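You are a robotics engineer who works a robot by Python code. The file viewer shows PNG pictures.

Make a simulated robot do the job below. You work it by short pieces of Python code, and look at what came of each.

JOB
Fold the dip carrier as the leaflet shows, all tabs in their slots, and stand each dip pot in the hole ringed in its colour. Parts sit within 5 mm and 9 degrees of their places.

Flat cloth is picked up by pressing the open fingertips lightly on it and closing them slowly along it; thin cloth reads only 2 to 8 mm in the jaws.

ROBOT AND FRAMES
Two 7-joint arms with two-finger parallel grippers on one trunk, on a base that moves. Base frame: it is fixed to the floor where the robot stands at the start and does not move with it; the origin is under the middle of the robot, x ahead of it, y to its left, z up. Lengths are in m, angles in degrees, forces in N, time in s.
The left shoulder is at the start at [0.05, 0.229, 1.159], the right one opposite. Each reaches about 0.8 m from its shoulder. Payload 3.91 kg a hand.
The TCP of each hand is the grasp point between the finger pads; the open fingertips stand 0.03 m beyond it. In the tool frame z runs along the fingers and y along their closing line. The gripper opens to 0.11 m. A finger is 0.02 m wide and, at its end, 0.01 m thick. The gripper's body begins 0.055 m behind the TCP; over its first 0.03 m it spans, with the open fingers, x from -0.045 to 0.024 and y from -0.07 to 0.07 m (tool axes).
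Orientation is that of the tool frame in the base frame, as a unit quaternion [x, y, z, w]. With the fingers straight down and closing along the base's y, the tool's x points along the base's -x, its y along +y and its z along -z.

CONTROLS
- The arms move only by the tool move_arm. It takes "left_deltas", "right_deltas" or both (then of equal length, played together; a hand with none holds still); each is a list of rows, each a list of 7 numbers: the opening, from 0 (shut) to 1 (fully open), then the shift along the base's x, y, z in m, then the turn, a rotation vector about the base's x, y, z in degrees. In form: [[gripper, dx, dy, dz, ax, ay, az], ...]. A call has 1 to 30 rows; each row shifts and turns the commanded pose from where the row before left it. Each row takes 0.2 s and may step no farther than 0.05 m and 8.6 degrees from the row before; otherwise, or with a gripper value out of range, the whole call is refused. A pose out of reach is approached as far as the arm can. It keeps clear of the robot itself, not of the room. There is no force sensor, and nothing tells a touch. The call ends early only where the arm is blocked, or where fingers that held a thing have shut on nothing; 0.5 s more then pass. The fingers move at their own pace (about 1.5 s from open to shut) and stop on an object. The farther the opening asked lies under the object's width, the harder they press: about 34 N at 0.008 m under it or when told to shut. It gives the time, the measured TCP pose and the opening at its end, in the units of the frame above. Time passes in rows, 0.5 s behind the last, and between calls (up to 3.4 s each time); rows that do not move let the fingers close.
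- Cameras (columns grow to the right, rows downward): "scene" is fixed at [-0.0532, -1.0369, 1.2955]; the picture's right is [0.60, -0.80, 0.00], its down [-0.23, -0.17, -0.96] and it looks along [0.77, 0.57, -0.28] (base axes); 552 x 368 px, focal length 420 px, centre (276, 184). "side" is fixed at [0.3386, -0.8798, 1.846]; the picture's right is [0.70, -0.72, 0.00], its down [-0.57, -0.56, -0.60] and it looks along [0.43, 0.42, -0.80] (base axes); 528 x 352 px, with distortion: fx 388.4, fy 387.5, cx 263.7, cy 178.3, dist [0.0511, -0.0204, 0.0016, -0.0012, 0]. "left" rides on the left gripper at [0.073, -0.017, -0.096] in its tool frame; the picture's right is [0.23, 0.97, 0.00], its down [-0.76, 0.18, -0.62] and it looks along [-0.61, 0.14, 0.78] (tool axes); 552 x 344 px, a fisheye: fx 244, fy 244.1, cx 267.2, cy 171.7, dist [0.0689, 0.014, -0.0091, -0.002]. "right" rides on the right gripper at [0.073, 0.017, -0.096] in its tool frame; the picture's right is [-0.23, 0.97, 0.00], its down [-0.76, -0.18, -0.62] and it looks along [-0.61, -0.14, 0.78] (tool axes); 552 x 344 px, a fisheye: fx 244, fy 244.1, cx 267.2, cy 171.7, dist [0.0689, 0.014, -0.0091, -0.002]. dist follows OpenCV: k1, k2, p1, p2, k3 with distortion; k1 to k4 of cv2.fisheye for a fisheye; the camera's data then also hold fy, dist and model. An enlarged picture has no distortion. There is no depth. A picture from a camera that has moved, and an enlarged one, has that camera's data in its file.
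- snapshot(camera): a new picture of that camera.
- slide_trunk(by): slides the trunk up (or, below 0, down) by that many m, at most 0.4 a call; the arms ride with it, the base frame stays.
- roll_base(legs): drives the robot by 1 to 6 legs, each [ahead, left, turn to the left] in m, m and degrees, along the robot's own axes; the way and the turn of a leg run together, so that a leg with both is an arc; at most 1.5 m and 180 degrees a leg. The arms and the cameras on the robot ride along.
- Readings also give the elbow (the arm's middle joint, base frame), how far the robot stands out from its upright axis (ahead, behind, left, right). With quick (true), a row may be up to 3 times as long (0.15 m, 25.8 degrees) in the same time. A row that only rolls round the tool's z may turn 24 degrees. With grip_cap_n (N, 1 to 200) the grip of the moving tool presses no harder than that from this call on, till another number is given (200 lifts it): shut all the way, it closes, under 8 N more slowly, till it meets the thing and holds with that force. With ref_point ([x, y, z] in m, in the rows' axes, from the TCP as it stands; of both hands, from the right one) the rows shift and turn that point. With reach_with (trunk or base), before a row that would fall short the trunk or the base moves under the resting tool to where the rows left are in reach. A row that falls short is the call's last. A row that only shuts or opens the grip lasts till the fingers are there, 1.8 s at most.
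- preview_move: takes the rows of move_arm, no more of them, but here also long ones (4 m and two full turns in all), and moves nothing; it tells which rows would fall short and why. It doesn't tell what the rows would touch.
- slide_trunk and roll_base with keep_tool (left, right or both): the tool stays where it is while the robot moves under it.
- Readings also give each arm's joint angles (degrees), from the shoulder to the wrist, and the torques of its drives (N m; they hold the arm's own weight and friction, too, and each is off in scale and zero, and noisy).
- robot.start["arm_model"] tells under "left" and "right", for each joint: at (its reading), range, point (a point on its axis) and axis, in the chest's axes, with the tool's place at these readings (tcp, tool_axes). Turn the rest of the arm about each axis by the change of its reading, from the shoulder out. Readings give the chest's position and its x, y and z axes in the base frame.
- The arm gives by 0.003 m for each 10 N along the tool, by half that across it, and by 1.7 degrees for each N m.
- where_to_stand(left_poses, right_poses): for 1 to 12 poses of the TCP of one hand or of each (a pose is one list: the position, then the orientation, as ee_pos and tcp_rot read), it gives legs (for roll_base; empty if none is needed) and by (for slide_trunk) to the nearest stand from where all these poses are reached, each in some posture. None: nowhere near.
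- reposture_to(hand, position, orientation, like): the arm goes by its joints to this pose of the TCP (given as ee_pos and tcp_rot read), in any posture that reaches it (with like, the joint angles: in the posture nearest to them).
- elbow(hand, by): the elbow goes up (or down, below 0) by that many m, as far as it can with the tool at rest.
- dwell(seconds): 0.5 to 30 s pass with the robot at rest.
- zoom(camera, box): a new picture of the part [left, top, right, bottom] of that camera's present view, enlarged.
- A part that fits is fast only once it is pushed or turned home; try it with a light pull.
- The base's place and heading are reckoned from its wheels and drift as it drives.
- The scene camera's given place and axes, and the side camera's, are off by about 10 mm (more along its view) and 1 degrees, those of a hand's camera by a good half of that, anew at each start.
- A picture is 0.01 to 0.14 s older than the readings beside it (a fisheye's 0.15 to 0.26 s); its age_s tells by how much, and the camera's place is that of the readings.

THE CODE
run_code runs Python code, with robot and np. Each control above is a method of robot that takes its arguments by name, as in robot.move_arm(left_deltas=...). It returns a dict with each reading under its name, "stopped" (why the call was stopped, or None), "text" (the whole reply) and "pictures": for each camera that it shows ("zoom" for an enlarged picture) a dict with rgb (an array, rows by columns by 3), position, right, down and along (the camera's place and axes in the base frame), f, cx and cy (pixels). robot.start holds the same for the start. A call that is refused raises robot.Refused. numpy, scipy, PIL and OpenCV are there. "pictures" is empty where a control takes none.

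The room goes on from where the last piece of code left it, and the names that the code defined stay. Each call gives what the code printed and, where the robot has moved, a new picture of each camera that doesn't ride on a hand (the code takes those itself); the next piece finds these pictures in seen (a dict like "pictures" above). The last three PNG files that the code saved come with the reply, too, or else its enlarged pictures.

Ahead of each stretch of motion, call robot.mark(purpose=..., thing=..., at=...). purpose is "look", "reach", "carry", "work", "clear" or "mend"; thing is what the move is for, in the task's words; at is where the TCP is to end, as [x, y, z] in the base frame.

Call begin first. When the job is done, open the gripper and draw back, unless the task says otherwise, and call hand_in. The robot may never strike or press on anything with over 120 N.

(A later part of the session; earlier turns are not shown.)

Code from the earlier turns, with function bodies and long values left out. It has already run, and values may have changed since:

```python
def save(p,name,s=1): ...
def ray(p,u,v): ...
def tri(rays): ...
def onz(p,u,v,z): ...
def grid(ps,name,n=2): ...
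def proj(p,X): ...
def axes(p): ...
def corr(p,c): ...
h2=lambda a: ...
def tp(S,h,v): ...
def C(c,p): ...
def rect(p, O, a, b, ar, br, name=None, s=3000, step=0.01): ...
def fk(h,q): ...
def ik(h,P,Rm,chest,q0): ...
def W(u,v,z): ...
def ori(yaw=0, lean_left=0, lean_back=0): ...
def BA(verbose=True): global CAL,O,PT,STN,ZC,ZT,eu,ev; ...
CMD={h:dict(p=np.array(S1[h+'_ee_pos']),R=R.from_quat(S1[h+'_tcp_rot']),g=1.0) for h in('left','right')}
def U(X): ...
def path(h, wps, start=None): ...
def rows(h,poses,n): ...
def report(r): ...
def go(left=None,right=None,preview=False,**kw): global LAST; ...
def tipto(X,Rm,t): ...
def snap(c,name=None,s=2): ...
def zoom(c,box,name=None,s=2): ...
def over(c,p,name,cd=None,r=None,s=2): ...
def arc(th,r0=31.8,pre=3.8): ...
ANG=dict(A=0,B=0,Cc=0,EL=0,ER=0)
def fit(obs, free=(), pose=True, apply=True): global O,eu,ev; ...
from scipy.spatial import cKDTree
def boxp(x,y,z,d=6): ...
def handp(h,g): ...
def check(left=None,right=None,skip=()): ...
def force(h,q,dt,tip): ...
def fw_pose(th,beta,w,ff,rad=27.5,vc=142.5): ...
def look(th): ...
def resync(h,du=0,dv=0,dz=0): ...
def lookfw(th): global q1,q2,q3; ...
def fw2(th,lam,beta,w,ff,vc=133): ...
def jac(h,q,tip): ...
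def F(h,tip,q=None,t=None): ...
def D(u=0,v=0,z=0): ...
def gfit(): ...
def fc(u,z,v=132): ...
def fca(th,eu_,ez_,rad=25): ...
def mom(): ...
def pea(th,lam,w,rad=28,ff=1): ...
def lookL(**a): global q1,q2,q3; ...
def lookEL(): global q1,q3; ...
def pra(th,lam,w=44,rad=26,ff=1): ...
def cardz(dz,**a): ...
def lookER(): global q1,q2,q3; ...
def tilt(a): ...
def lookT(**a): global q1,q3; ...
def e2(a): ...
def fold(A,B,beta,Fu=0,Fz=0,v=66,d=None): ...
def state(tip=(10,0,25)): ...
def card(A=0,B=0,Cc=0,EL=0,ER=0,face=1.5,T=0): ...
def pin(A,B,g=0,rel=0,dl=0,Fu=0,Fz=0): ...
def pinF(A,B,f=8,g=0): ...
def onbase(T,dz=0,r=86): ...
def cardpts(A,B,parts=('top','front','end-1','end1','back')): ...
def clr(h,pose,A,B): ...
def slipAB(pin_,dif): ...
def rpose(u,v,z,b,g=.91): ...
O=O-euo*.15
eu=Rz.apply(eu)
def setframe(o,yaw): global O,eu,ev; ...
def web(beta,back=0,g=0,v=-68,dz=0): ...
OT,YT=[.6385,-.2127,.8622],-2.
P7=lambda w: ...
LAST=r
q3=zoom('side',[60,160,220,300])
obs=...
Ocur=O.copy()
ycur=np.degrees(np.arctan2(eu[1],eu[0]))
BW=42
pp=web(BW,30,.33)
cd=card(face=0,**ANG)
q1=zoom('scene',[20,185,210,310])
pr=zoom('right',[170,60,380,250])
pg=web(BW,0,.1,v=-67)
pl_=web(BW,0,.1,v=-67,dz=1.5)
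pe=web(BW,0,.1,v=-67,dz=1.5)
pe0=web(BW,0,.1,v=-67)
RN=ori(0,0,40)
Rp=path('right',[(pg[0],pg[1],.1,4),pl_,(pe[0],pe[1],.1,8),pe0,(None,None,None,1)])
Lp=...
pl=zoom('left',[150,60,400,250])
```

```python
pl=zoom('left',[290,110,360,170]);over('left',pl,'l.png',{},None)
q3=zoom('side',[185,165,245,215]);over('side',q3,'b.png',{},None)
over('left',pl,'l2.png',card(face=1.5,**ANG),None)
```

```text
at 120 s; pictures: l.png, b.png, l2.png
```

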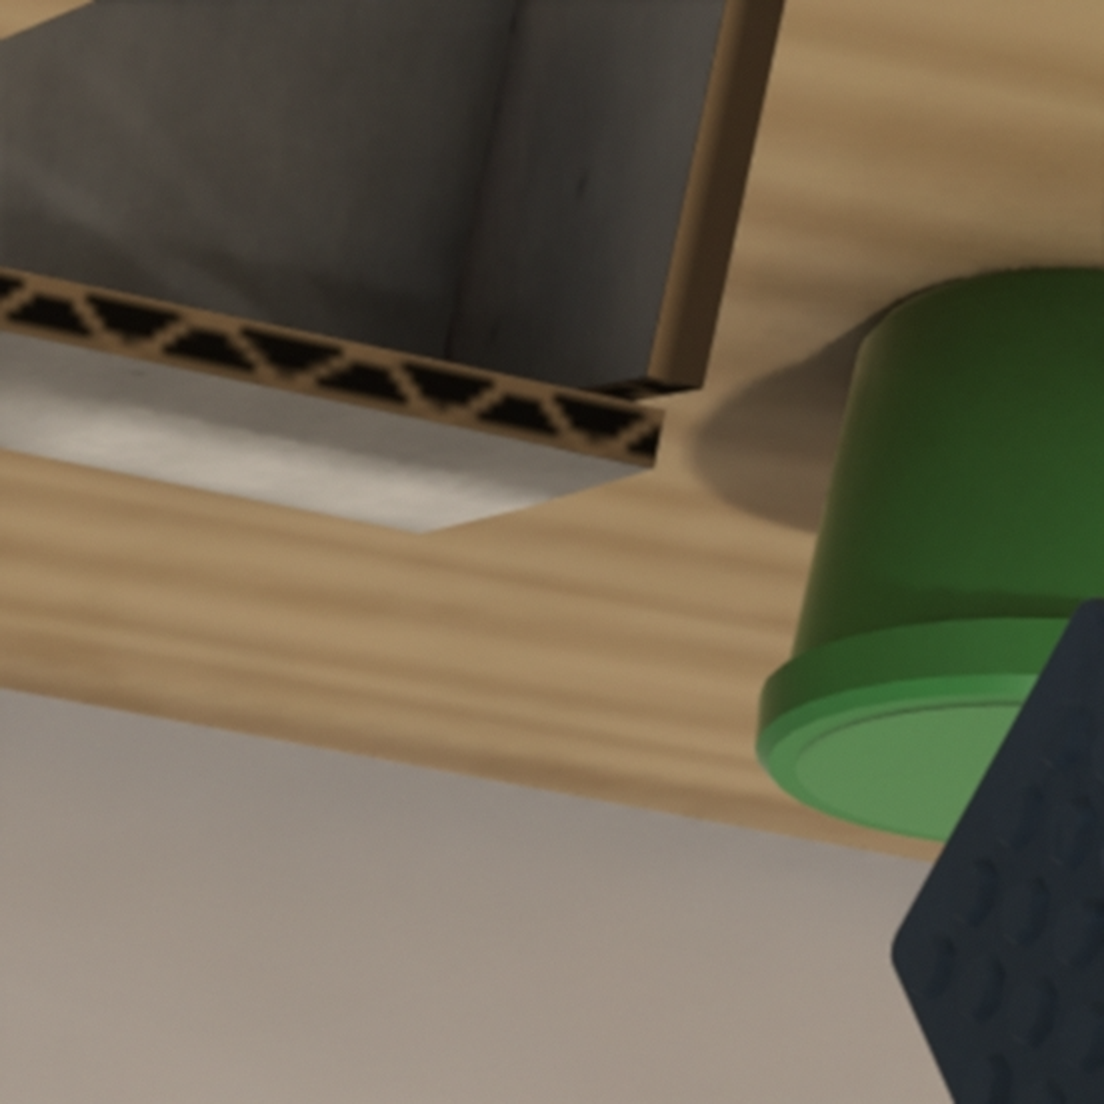

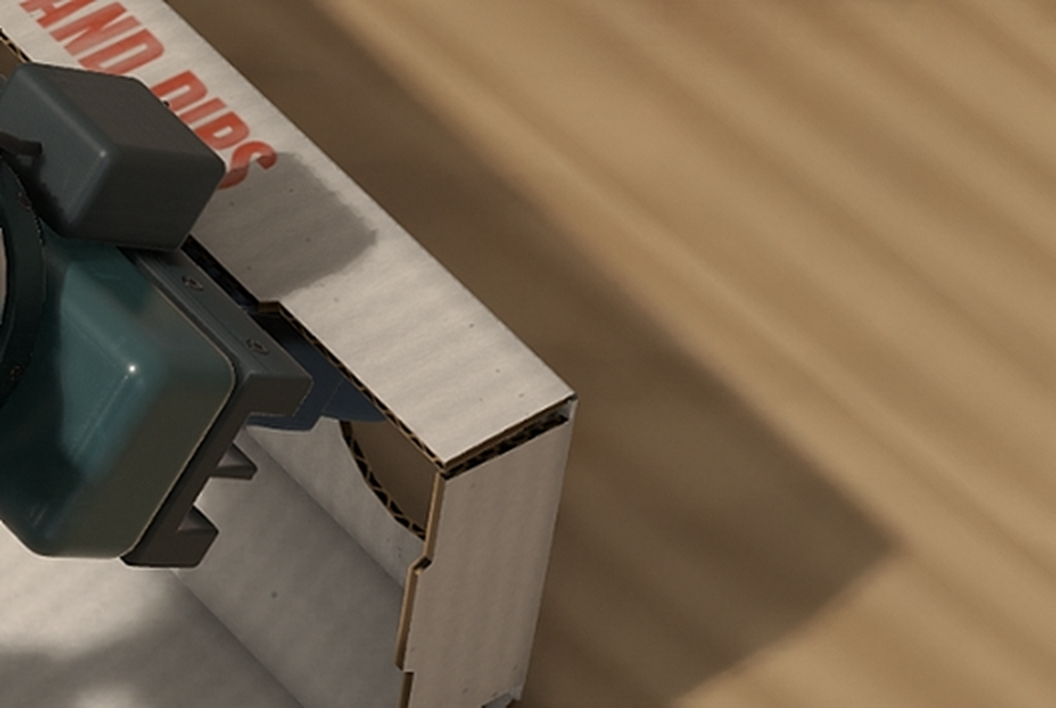

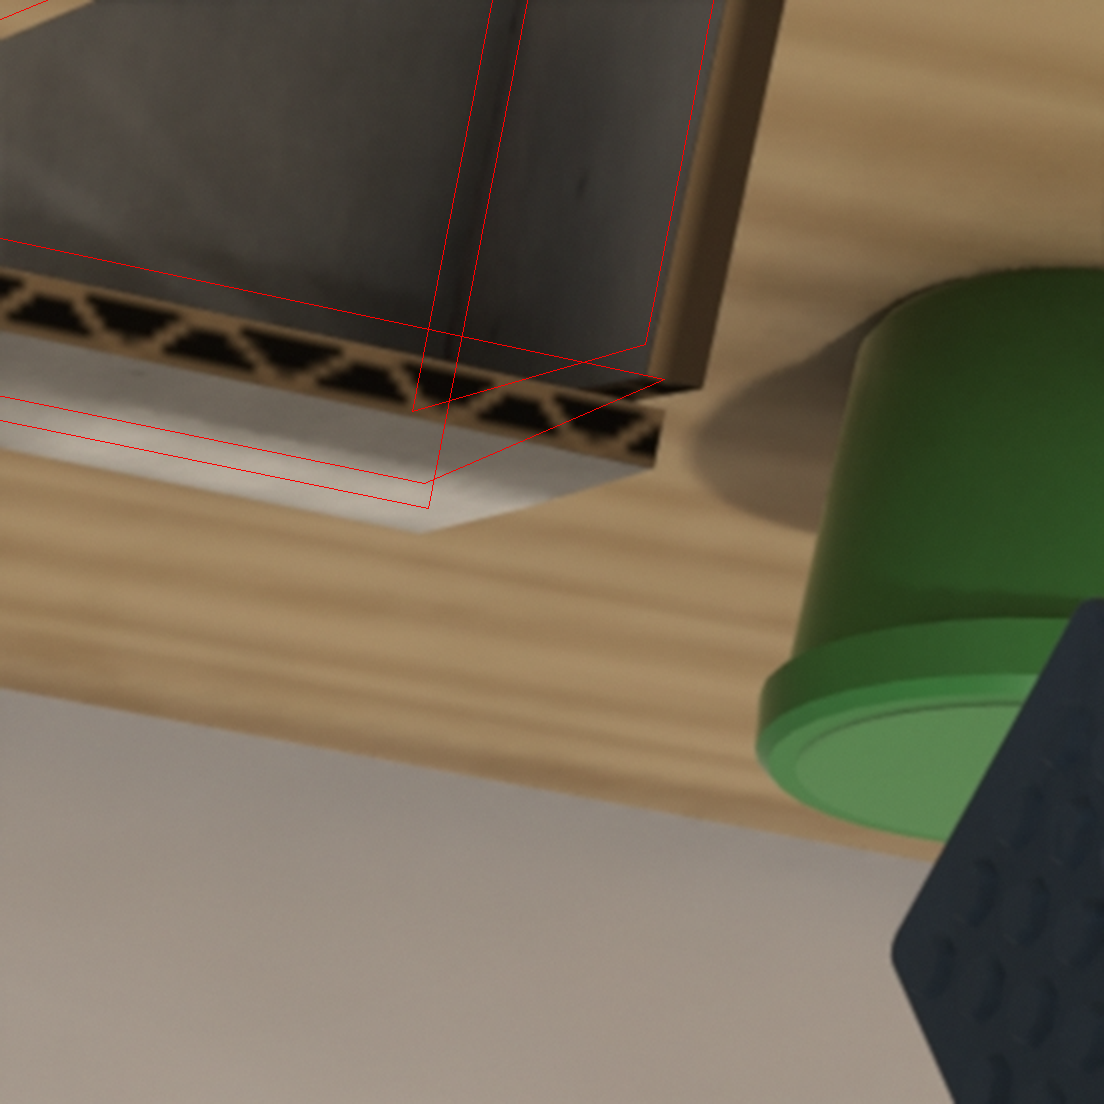

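```python
def nud(s,back=0):
    ph=ANG['A']+ANG['B'];c=np.array([-.4,2.3])+33.5*e2(ANG['A'])+87.8*e2(ph)+31.8*e2(ph+94.2)+1.5*e2(ph+184.2)+s*e2(40)
    return (tipto(W(c[0],100,c[1]),RN,[-10,0,21+back]),RN,1,1)
Lp=path('left',[nud(-7,24)[:3]+(2,),nud(-4,10),nud(-2.5),nud(0),nud(1.9),(None,None,None,1)])
check(Lp,None)
robot.mark(purpose='mend',thing='dip carrier: straighten the front wall',at=[float(x) for x in Lp[-1][0]])
go(Lp,None)
print(F('left',(-10,-60,21)))
pl=zoom('left',[290,130,360,190]);over('left',pl,'l.png',card(face=1.5,**ANG),None)
q3=zoom('side',[135,125,195,175]);over('side',q3,'a.png',{},None)
q3=zoom('side',[185,165,245,215]);over('side',q3,'b.png',{},None)
```

```text
hands | L finger z, body z, pots | R finger z, body z, pots
[[ 31  31  31  31  31  31  31]
 [114 104  95  88  90  91  91]
 [142 132 123 116 118 119 119]
 [202 204 191 182 180 179 179]
 [ 46  46  46  46  46  46  46]
 [ 70  70  70  70  70  70  70]
 [151 151 151 151 151 151 151]]
left tcp uvz [ -0.2 100.3 120. ] err mm [ 0.3  0.3 -0.3] rot err [-0.2  0.1 -0.3] w 0.1098 
   q [102.7, 23.2, -111.4, 102.5, -124.1, 65.1, -90.8] tq [13.58, 0.69, 8.23, -1.73, -0.75, -0.08, 0.23] el [0.4263, 0.1663, 1.2151]
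right tcp uvz [ 28.9 -67.7  73.7] err mm [ 0.9 -0.7 -1.4] rot err [0.1 0.3 0.2] w 0.0179 
   q [74.8, 32.4, -85.9, 100.8, -143.6, 75.9, -103.6] tq [13.8, -0.5, 6.05, 1.14, -0.77, -0.13, -0.08] el [0.4086, -0.5487, 1.0898]
t 122.0 stopped None
(array([-0.6,  0.5,  1.4]), array([-0.31, -0.05,  0.07,  0.41,  0.04,  0.  ,  0.06]))
at 122 s; pictures: scene, side, l.png, a.png, b.png
```

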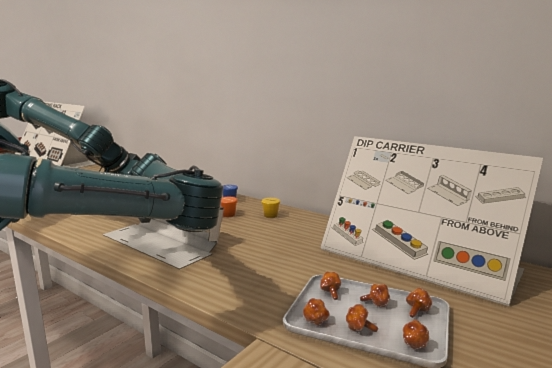

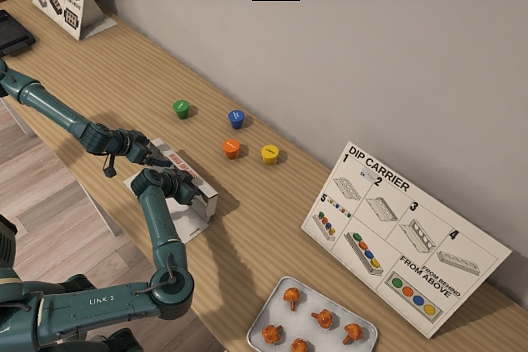

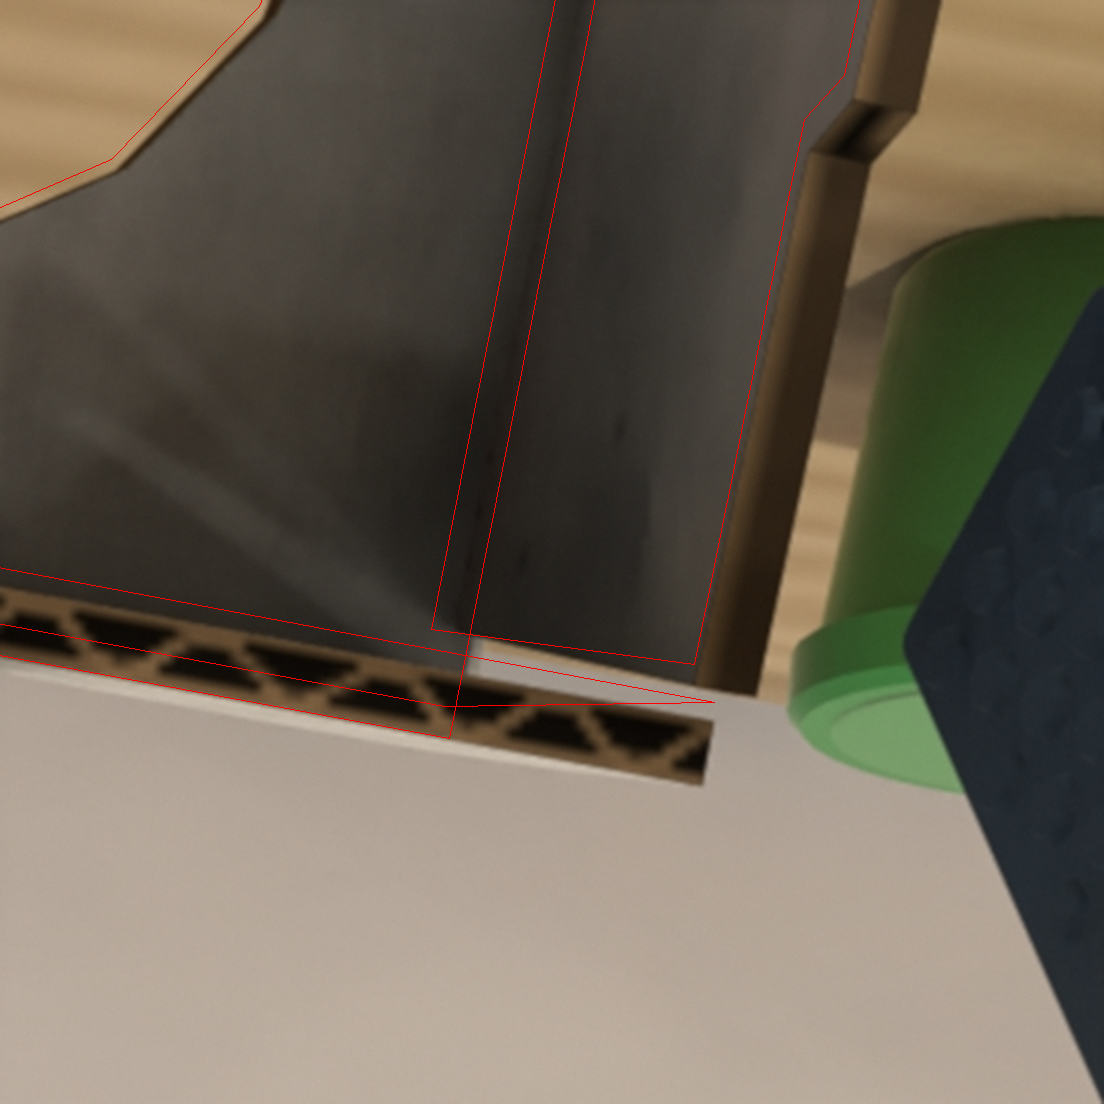

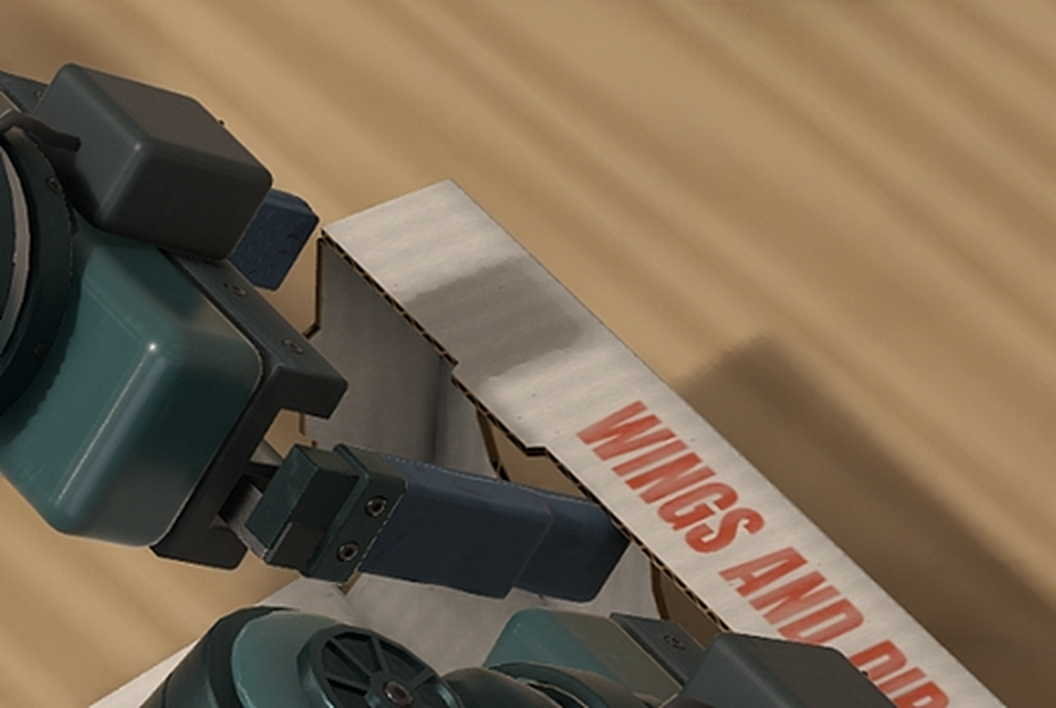

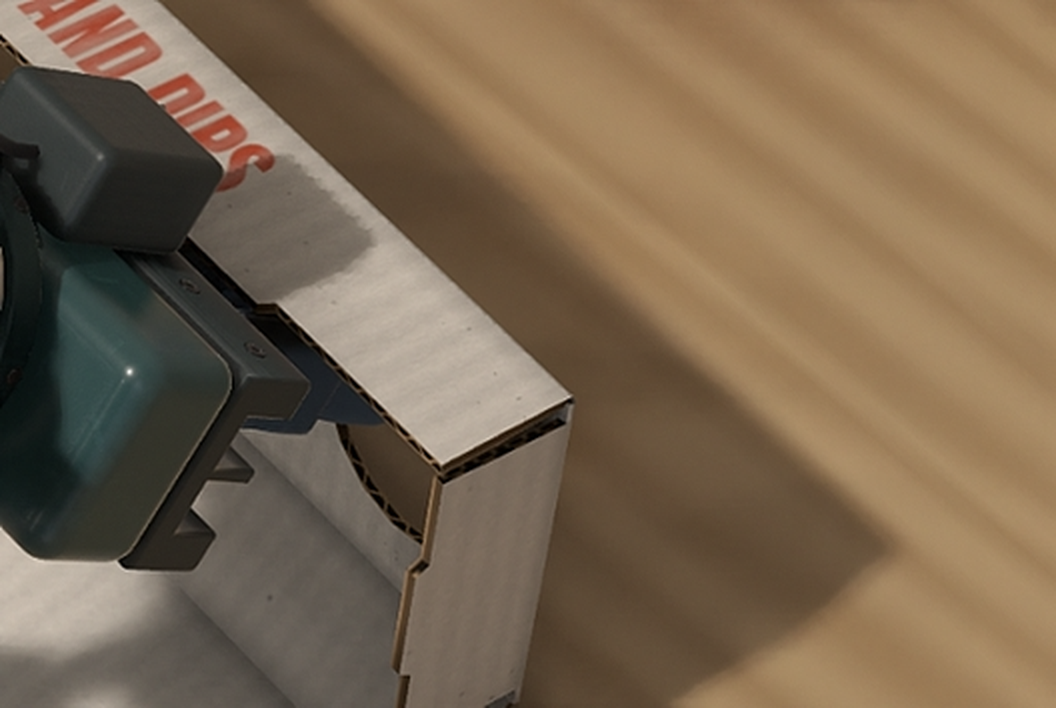

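```python
Lp=path('left',[nud(4.1),(None,None,None,1)])
go(Lp,None)
pl=zoom('left',[290,130,360,190]);over('left',pl,'l.png',card(face=1.5,**dict(ANG,Cc=90)),None)
q3=zoom('side',[135,125,195,175]);over('side',q3,'a.png',{},None)
q3=zoom('side',[185,165,245,215]);over('side',q3,'b.png',{},None)
```

```text
left tcp uvz [  1.8  99.6 121.2] err mm [ 0.5 -0.4 -0.5] rot err [-0.1  0.1  0. ] w 0.1098 
   q [102.9, 23.2, -111.3, 102.1, -123.8, 65.1, -91.2] tq [12.26, 0.16, 8.07, -1.89, -0.83, -0.21, 0.23] el [0.4287, 0.166, 1.2196]
right tcp uvz [ 29.1 -67.7  73.9] err mm [ 1.1 -0.7 -1.2] rot err [0.  0.3 0.2] w 0.0179 
   q [74.8, 32.4, -85.9, 100.8, -143.7, 75.9, -103.5] tq [13.23, -0.02, 6.53, 1.48, -0.56, -0.25, -0.07] el [0.4086, -0.5487, 1.0898]
t 122.4 stopped None
at 122 s; pictures: scene, side, l.png, a.png, b.png
```

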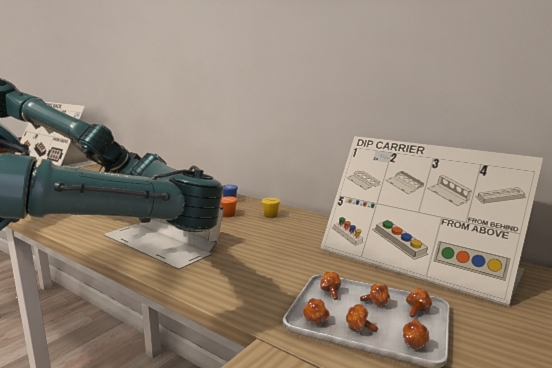

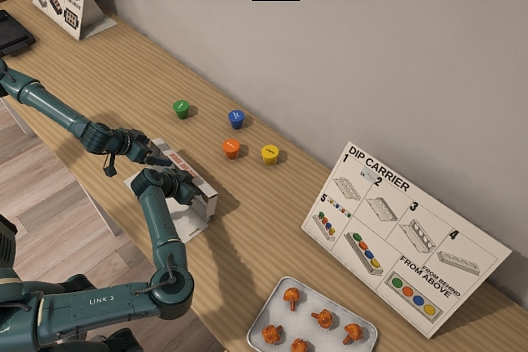

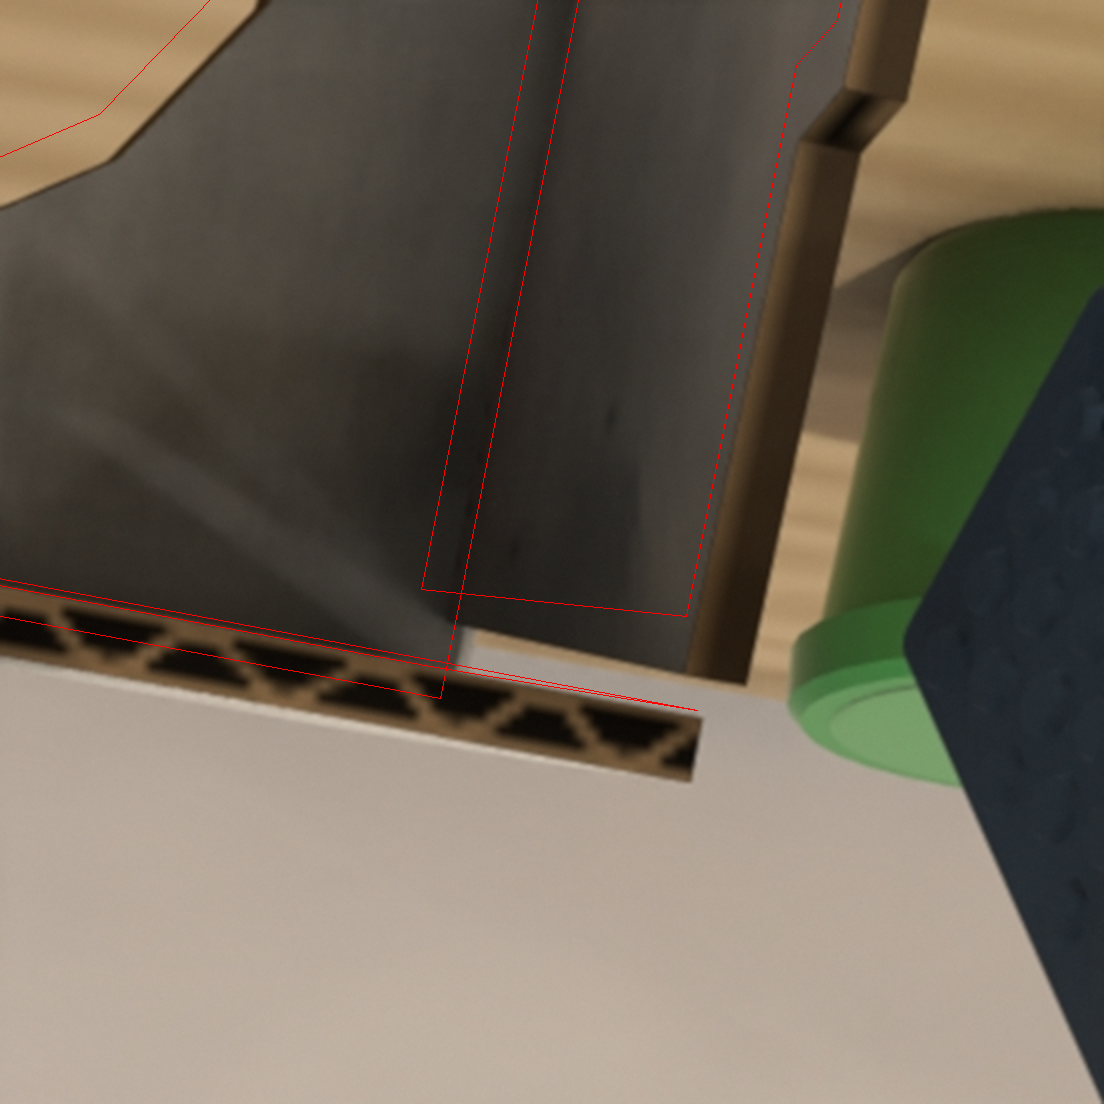

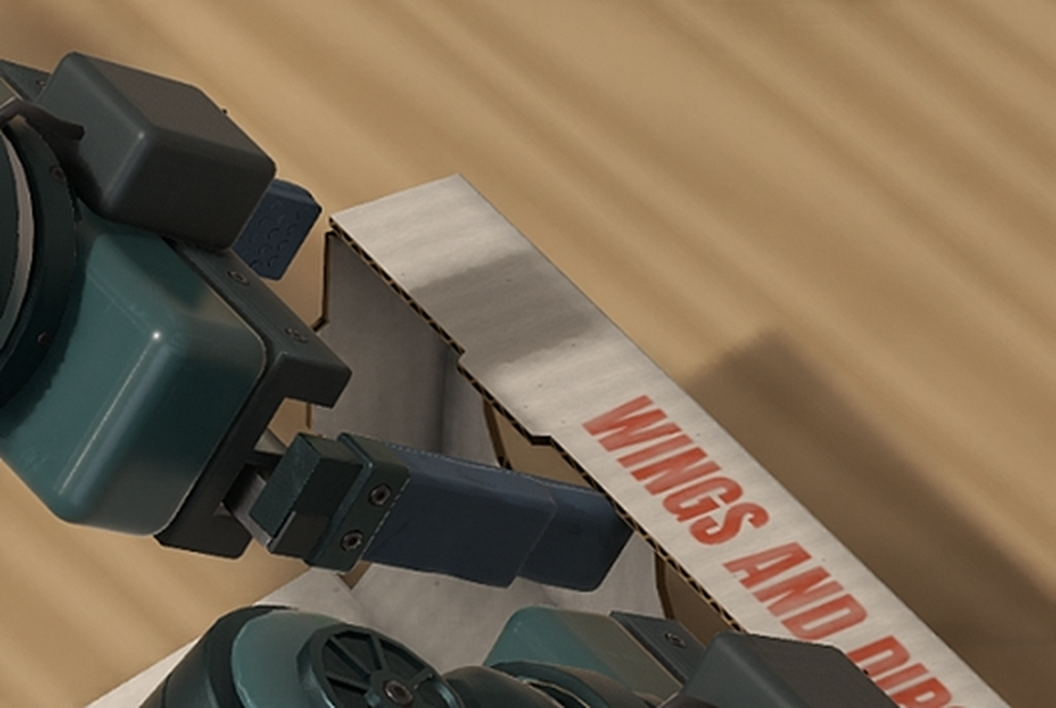

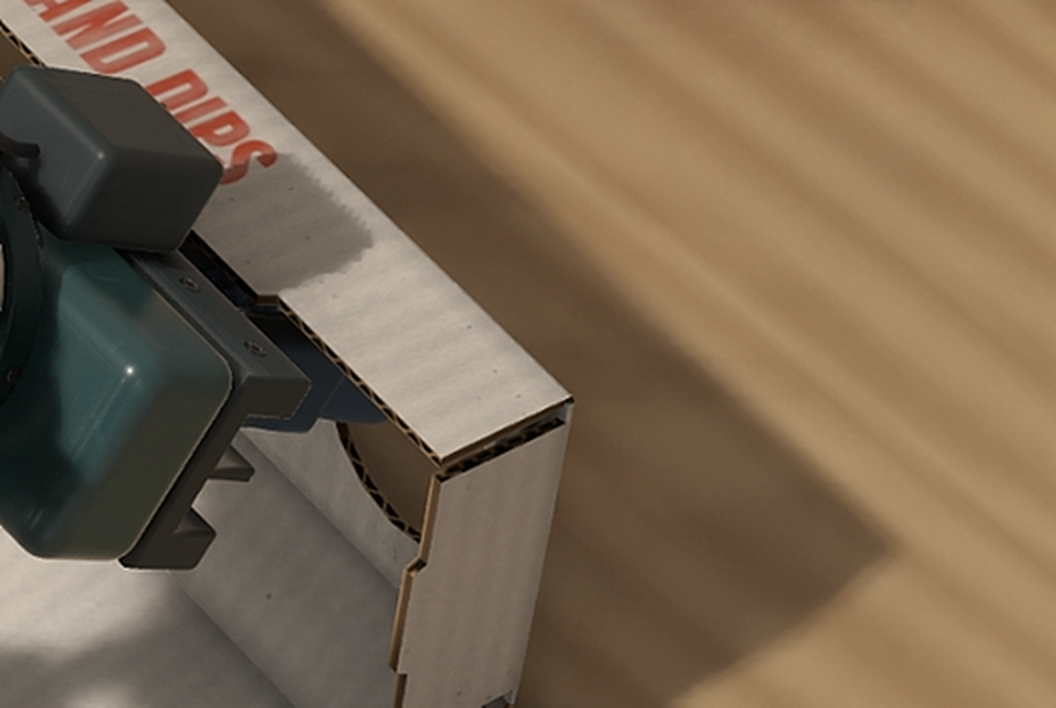

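```python
Lp=path('left',[nud(5.2),(None,None,None,2)])
go(Lp,None)
pl=zoom('left',[290,130,360,190]);over('left',pl,'l.png',card(face=1.5,**dict(ANG,Cc=90)),None)
q3=zoom('side',[185,165,245,215]);over('side',q3,'b.png',{},None)
```

```text
left tcp uvz [  1.  101.7 122.5] err mm [-1.1  1.7  0.1] rot err [-0.   0.1 -0.1] w 0.1098 
   q [102.9, 23.3, -111.3, 102.0, -123.6, 65.0, -91.4] tq [13.7, 1.1, 8.15, -1.91, -0.67, -0.02, 0.32] el [0.4287, 0.166, 1.2196]
right tcp uvz [ 29.  -67.5  74. ] err mm [ 1.  -0.5 -1.1] rot err [0.3 0.3 0.3] w 0.0179 
   q [74.8, 32.4, -85.9, 100.8, -143.7, 75.9, -103.5] tq [13.39, 0.48, 5.99, 1.03, -0.62, -0.12, -0.15] el [0.4086, -0.5487, 1.0898]
t 123.1 stopped None
at 123 s; pictures: scene, side, l.png, b.png
```

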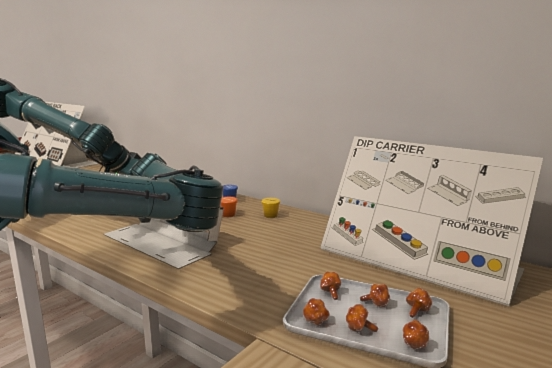

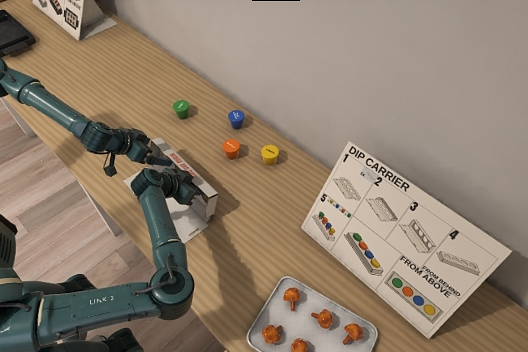

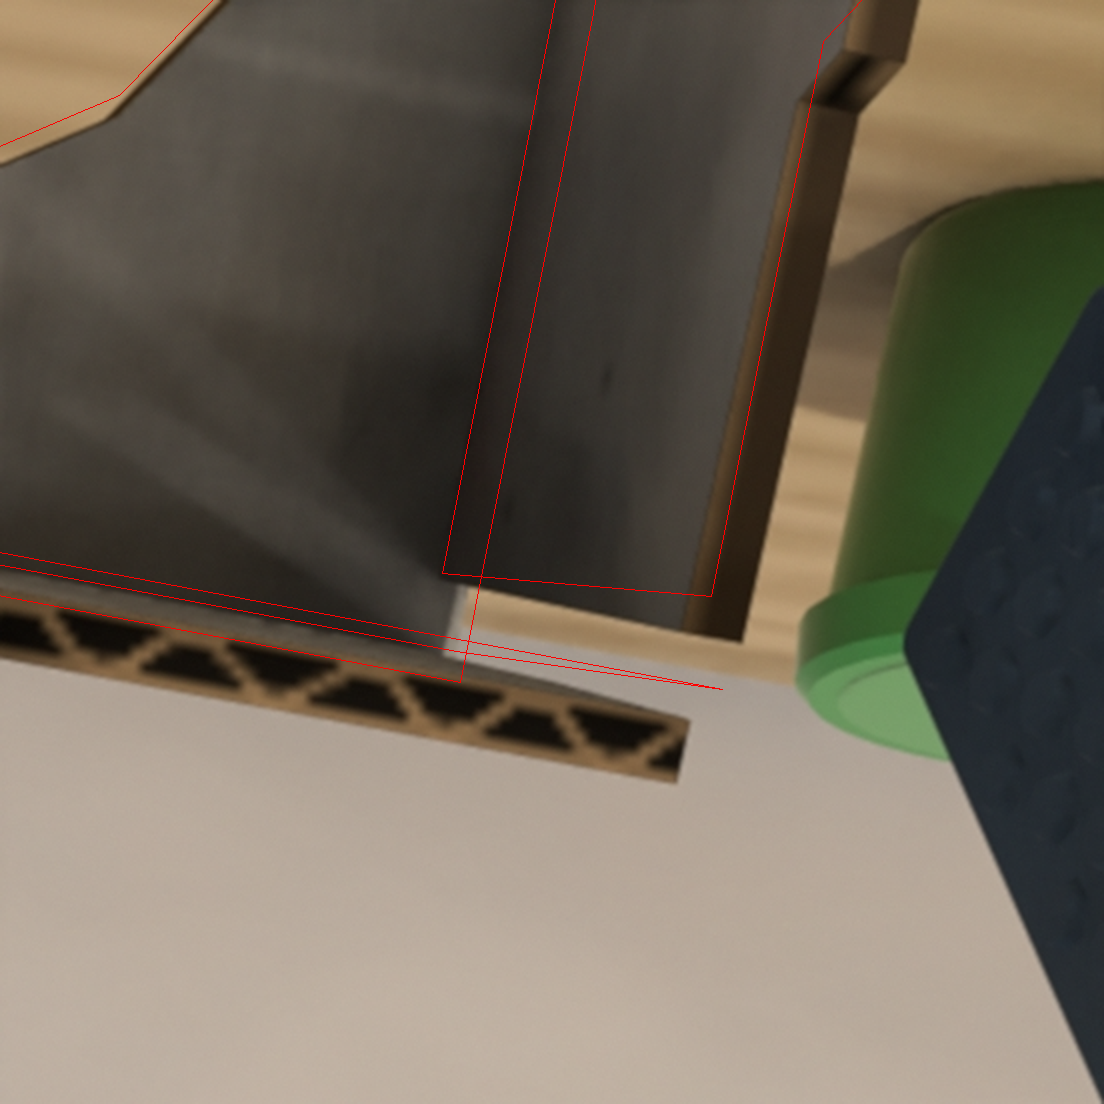

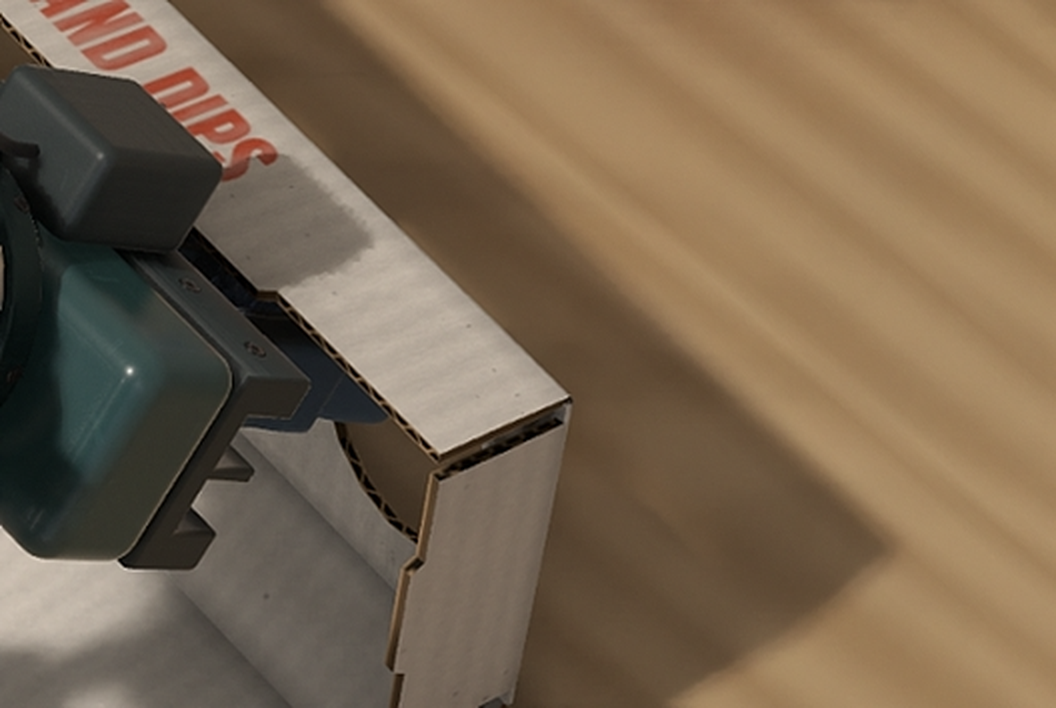

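```python
ANG['Cc']=90.2
RL=ori(0,0,20);BR=43
Lp=path('left',[nud(0),nud(-4,10),nud(-4,34),(tipto(W(28,88,123),ori(0,0,30),[10,0,30]),ori(0,0,30),1,2),(tipto(W(52,76,120),ori(0,0,24),[10,0,30]),ori(0,0,24),1,1),(tipto(W(66,68,111),RL,[10,0,30]),RL,1,1)])
Rp=path('right',[(None,None,None,2),(None,None,.36,2),web(BW,15,.36,v=-67),web(BW,33,.36,v=-67),rpose(-35,-76,55,BR)[:3]+(2,),rpose(-92.5,-81,16,BR)[:3]+(2,),(None,None,None,2)])
for l in Lp: print(round(clr('left',l,ANG['A'],ANG['B']),1),end=' ')
print()
for l in Rp: print(round(clr('right',l,ANG['A'],ANG['B']),1),end=' ')
print()
check(Lp,Rp);go(Lp,Rp+[rpose(-92.5,-81,-12,BR)[:3],rpose(-112,-81,8,BR)[:3]],preview=True)
```

```text
4.3 8.4 23.3 10.9 10.1 13.7 15.2 
8.4 8.4 8.4 8.4 8.2 8.3 13.7 26.2 50.7 76.7 76.7 76.7 
hands | L finger z, body z, pots | R finger z, body z, pots
[[ 31  31  31  25  24  40  41  59  88 119 119 119]
 [ 90  95 113 118 123 120 111 111 111 111 111 111]
 [118 123 141 158 175 185 185 185 185 185 185 185]
 [180 191 211 191 173 148 131 131 131 131 131 131]
 [ 46  46  46  46  57  71  63  55  36  16  16  16]
 [ 70  70  70  70  81  94  85  76  57  37  37  37]
 [151 151 147 147 158 171 192 218 246 275 275 275]]
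14 every row is in reach
at 123 s; pictures: scene, side
```

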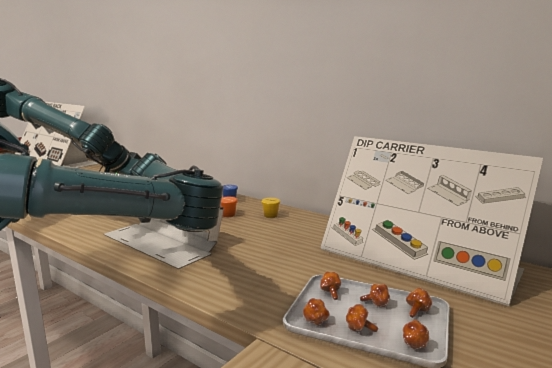

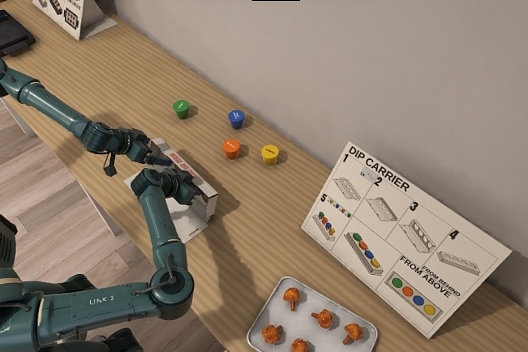

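```python
Lp=path('left',[nud(0),nud(-4,10),nud(-4,37),(tipto(W(28,88,125),ori(0,0,30),[10,0,30]),ori(0,0,30),1,2),(tipto(W(52,76,121),ori(0,0,24),[10,0,30]),ori(0,0,24),1,1),(tipto(W(66,68,111),RL,[10,0,30]),RL,1,1)])
robot.mark(purpose='reach',thing='dip carrier: front rim of the base and outer edge of the top',at=[float(x) for x in Rp[-1][0]])
go(Lp,Rp,grip_cap_n=200)
lookT()
pr=zoom('right',[130,40,420,250]);over('right',pr,'r.png',card(face=1.5,**ANG),LAST)
```

```text
left tcp uvz [ 64.1  68.5 140.7] err mm [-1.1  0.5 -1.9] rot err [-0.1 -0.1  0. ] w 0.1098 
   q [99.7, 8.4, -103.1, 64.2, -92.6, 71.6, -125.2] tq [15.38, 1.49, 7.4, -1.18, -0.29, -0.2, 0.3] el [0.4483, 0.0882, 1.2064]
right tcp uvz [-105.7  -80.9   44.4] err mm [-0.   0.1 -0.4] rot err [ 0.3  0.2 -0.1] w 0.0991 
   q [67.8, 40.1, -92.3, 128.1, -156.4, 89.3, -86.8] tq [11.2, -0.16, 5.41, 1.68, -0.69, -0.02, -0.05] el [0.376, -0.585, 1.0636]
t 125.8 stopped None
at 126 s; pictures: scene, side, a.png, b.png, r.png
```

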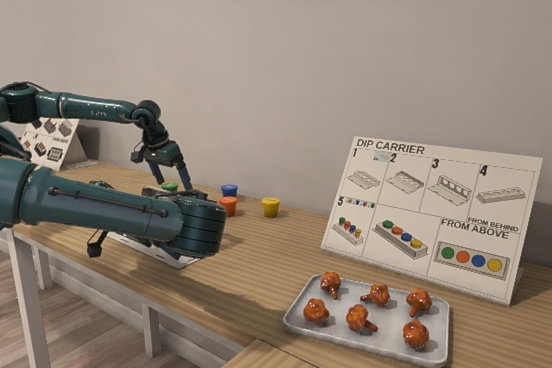

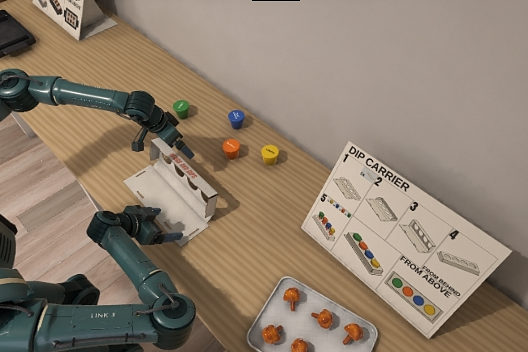

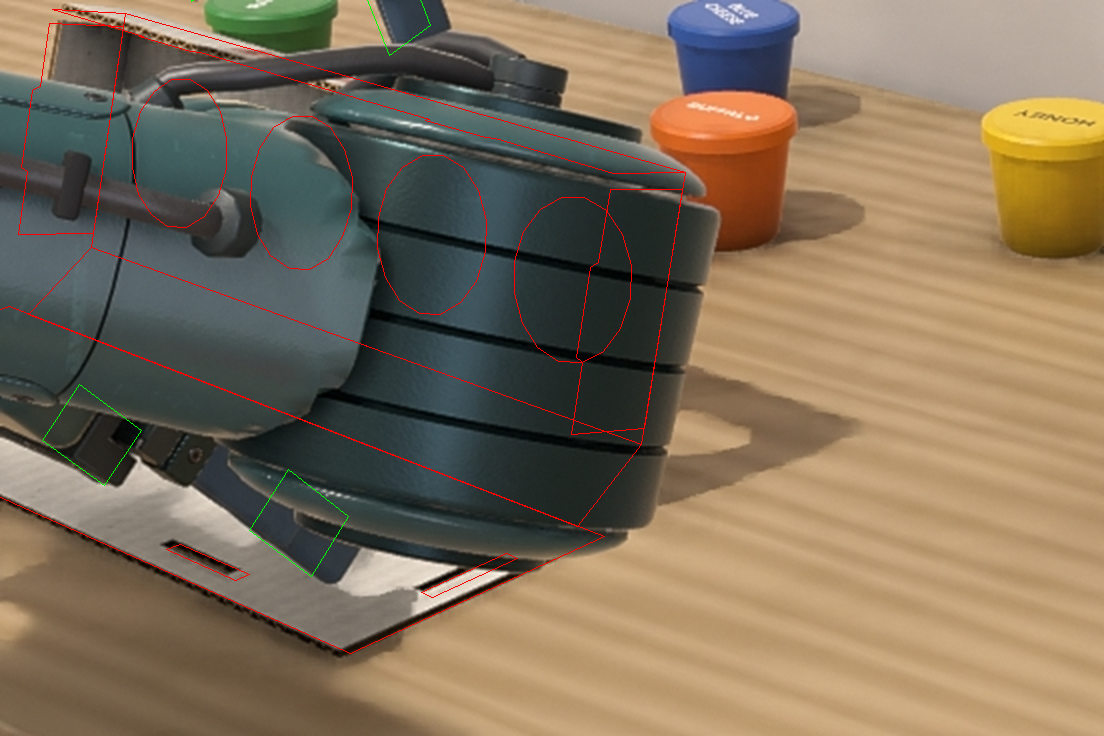

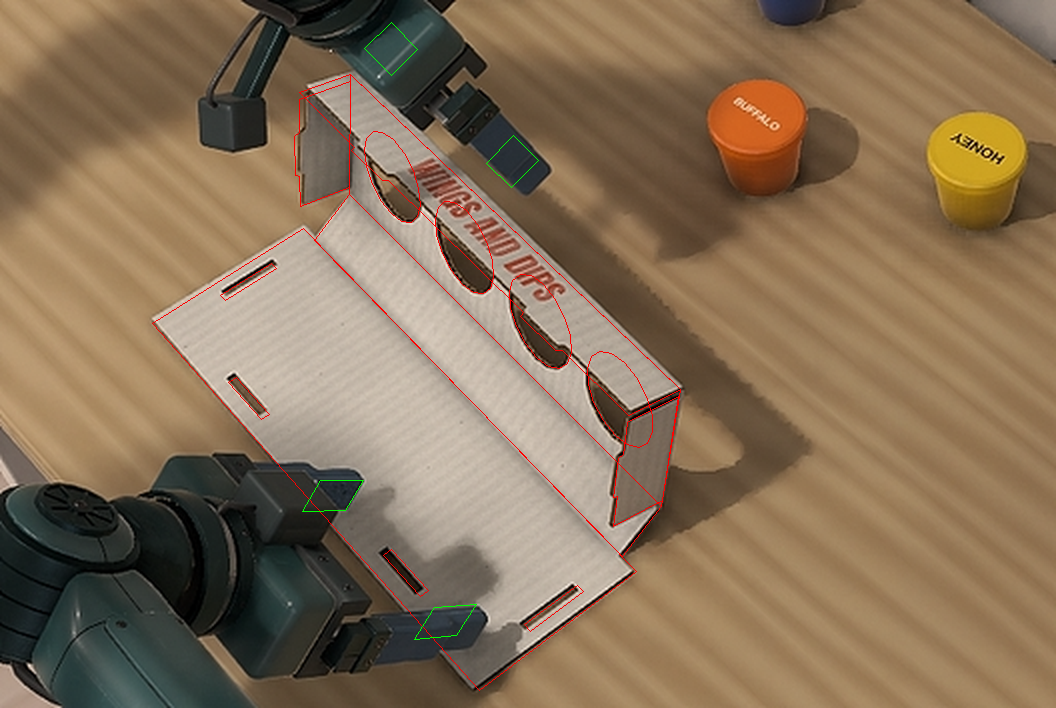

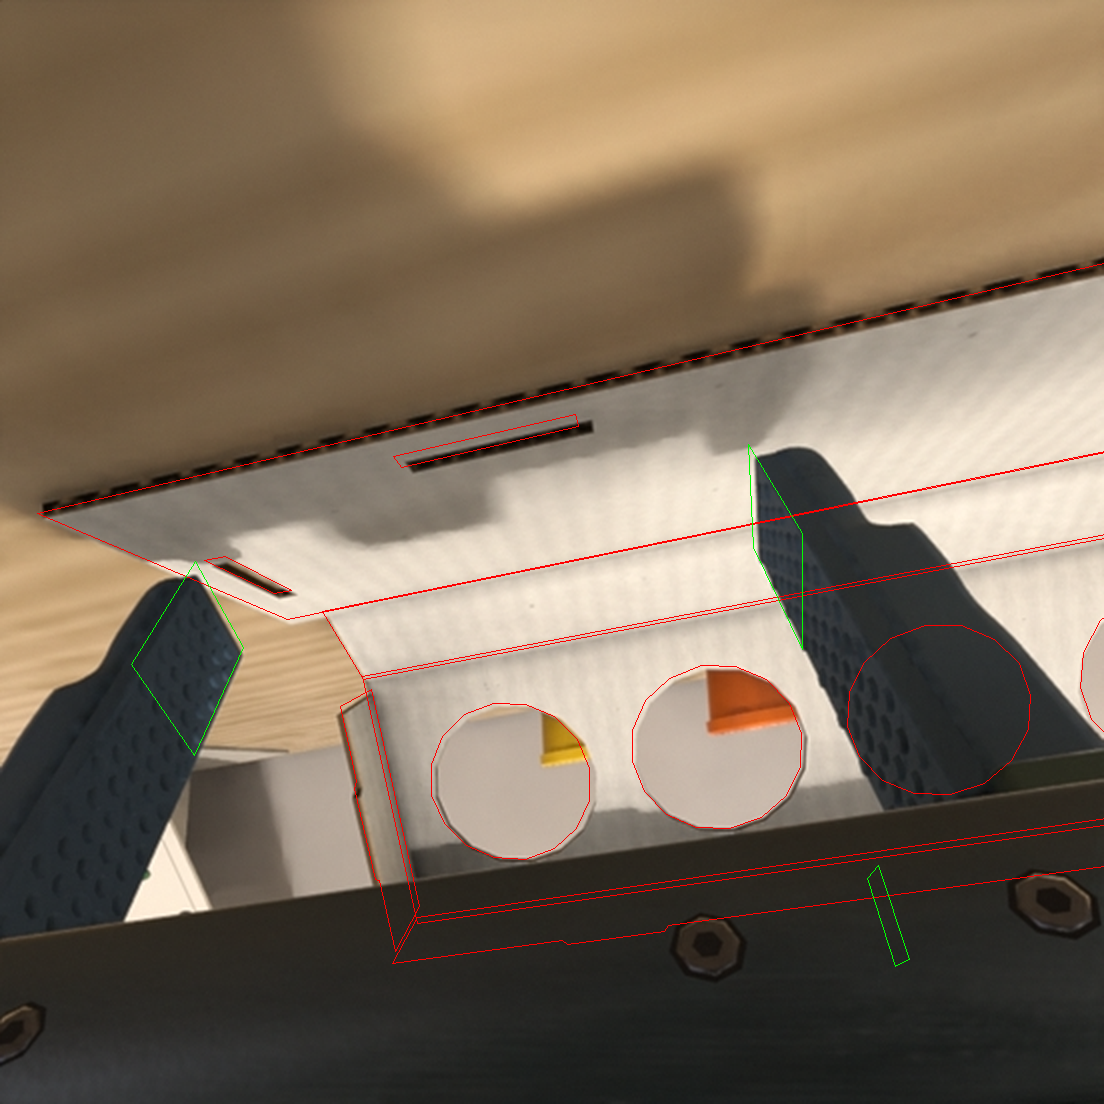

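```python
obs=[('side',q3,'base',0,1,(476,687)),('side',q3,'base',1,1,(632,570)),('side',q3,'base',2,1,(305,226)),('side',q3,'base',3,1,(152,319)),('side',q3,'front',10,-1,(306,84)),('side',q3,'front',11,-1,(353,71)),('side',q3,'front',1,-1,(627,409)),('side',q3,'front',0,-1,(682,386)),('side',q3,'end1',1,0,(303,204)),('side',q3,'end-1',1,0,(611,523)),('scene',q1,'base',0,1,(342,650)),('right',pr,'base',0,1,(44,517)),('right',pr,'base',1,1,(292,624)),('right',pr,'end-1',1,0,(339,714))]
fit(obs,free=('A','B'))
OV=12
first=fold(ANG['A'],ANG['B'],20)
seq1=[(39,49),(45,56),(51,62)];seq2=[(56,68),(61,74),(65,79),(68,83),(70,85.5)]
wps=[(first[0]+D(6,0,8),RL,1,1),(first[0]+D(4,0,0),RL,1,1),(first[0]+D(2,0,0),RL,1,2)]+[fold(A,B,20,Fu=-2) for A,B in seq1[:2]]+[fold(*seq1[2],20,-2,-1,d=77)]+[fold(A,B,20,-1.5,-2,d=77) for A,B in seq2]+[(None,None,None,2)]
Lp=path('left',wps)
Rp=path('right',[rpose(-93,-81,5,BR),rpose(-93,-81,-14,BR)[:3]+(3,)])
rr=rpose(-92.5,-81,3.3,BR)
for A,B in seq2+[(72,87),(74,88)]:
    pn=np.array([-.4,2.3])+33.5*e2(A)+77*e2(A+B)+1.5*e2(A+B-90);s=slipAB(pn,0)
    print(A+B,round(clr('right',rr,A,B),1),np.round(s,1),round(clr('right',rr,*s),1))
check(Lp,Rp);go(Lp,Rp,preview=True)
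```

```text
shift [ 0.1747  1.1414 -0.4912] {'A': 32.4, 'B': 41.2} res [-0.6  0.3  0.6 -0.2 -0.7 -0.7  0.1 -0.4 -1.   0.9  1.1 -1.1  1.4  0.7 -0.4 -0.2 -0.9 -0.4 -0.2  1.1  0.4 -0.9  0.2 -0.2 -0.7 -0.6  0.1 -0. ]
[ 0.6387 -0.2116  0.8622] -2.9912033045676014
124 52.5 [61.5 61.5] 51.1
135 41.9 [67.1 67.1] 41.6
144 28.5 [71.6 71.6] 27.9
151 18.3 [75.2 75.2] 17.1
155.5 12.1 [77.5 77.5] 10.5
159 7.3 [79.3 79.3] 5.5
162 4.3 [80.9 80.9] 1.4
hands | L finger z, body z, pots | R finger z, body z, pots
[[118 116 118 121 110  96  83  73  65  59  55  54  54  54]
 [102  94  94  94 102 103 100  94  86  78  71  66  66  66]
 [176 168 168 168 175 176 173 168 160 152 145 140 140 140]
 [128 126 127 128 156 177 195 208 220 228 234 237 237 237]
 [  5  -1  -8 -14 -14 -14 -14 -14 -14 -14 -14 -14 -14 -14]
 [ 26  20  13   7   7   7   7   7   7   7   7   7   7   7]
 [275 275 275 275 275 275 275 275 275 275 275 275 275 275]]
14 every row is in reach
at 126 s; pictures: scene, side
```

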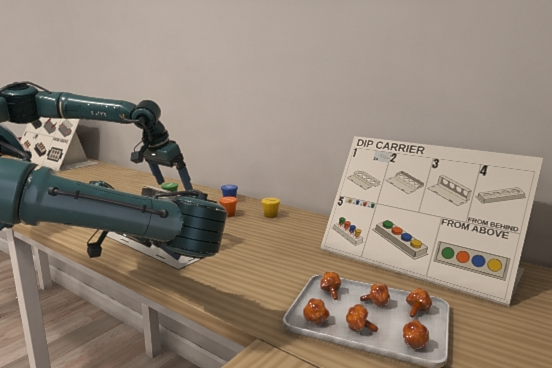

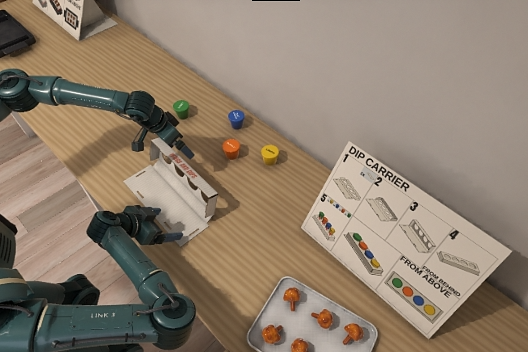

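```python
robot.mark(purpose='work',thing='dip carrier: fold the top over the base, base held at its rim',at=[float(x) for x in Lp[-1][0]])
go(Lp,Rp)
ANG.update(A=70,B=85.5)
state((10,0,30));print(F('right',(10,0,30)),U(tp(LAST,'right',[.01,0,.03])),U(tp(LAST,'right',[-.01,0,.03])))
q3=zoom('side',[115,125,265,250]);over('side',q3,'b.png',card(face=-1.5,**ANG),LAST)
pr=zoom('right',[130,40,420,250]);over('right',pr,'r.png',card(face=-1.5,**ANG),LAST)
pl=zoom('left',[150,40,450,250]);over('left',pl,'l.png',card(face=-1.5,**ANG),LAST)
```

```text
left tcp uvz [-59.2  65.7  97.8] err mm [ 1.2 -0.3 -0.2] rot err [-0.1 -0.2 -0.2] w 0.1098 
   q [101.6, 18.3, -108.2, 99.2, -101.6, 69.9, -98.9] tq [12.56, 1.11, 7.48, -0.54, -0.23, -0.04, 0.38] el [0.4385, 0.1398, 1.2172]
right tcp uvz [-107.   -81.1   30.2] err mm [-0.9 -0.1 15.4] rot err [ 0.  -1.9  0.3] w 0.0989 
   q [65.9, 39.4, -94.3, 127.1, -161.5, 88.7, -85.5] tq [-1.27, -0.06, -4.34, -1.02, 3.42, -1.21, 0.28] el [0.374, -0.5781, 1.0547]
t 129.5 stopped None
corner in tool [18.5  0.4 20.9]
tip [-58.3  66.2] d,n [76.5  0.7]
F [-0.8  0.3 -0.2] MA 0.06276808276418883 MB 0.03979585548740847
(array([  2. ,   4.3, -30.8]), array([ 0.07,  0.05, -0.08,  0.05, -0.01, -0.04, -0.26])) [-92.9347 -80.9948   1.896 ] [-78.7728 -80.9464  16.0182]
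at 130 s; pictures: scene, side, b.png, r.png, l.png
```

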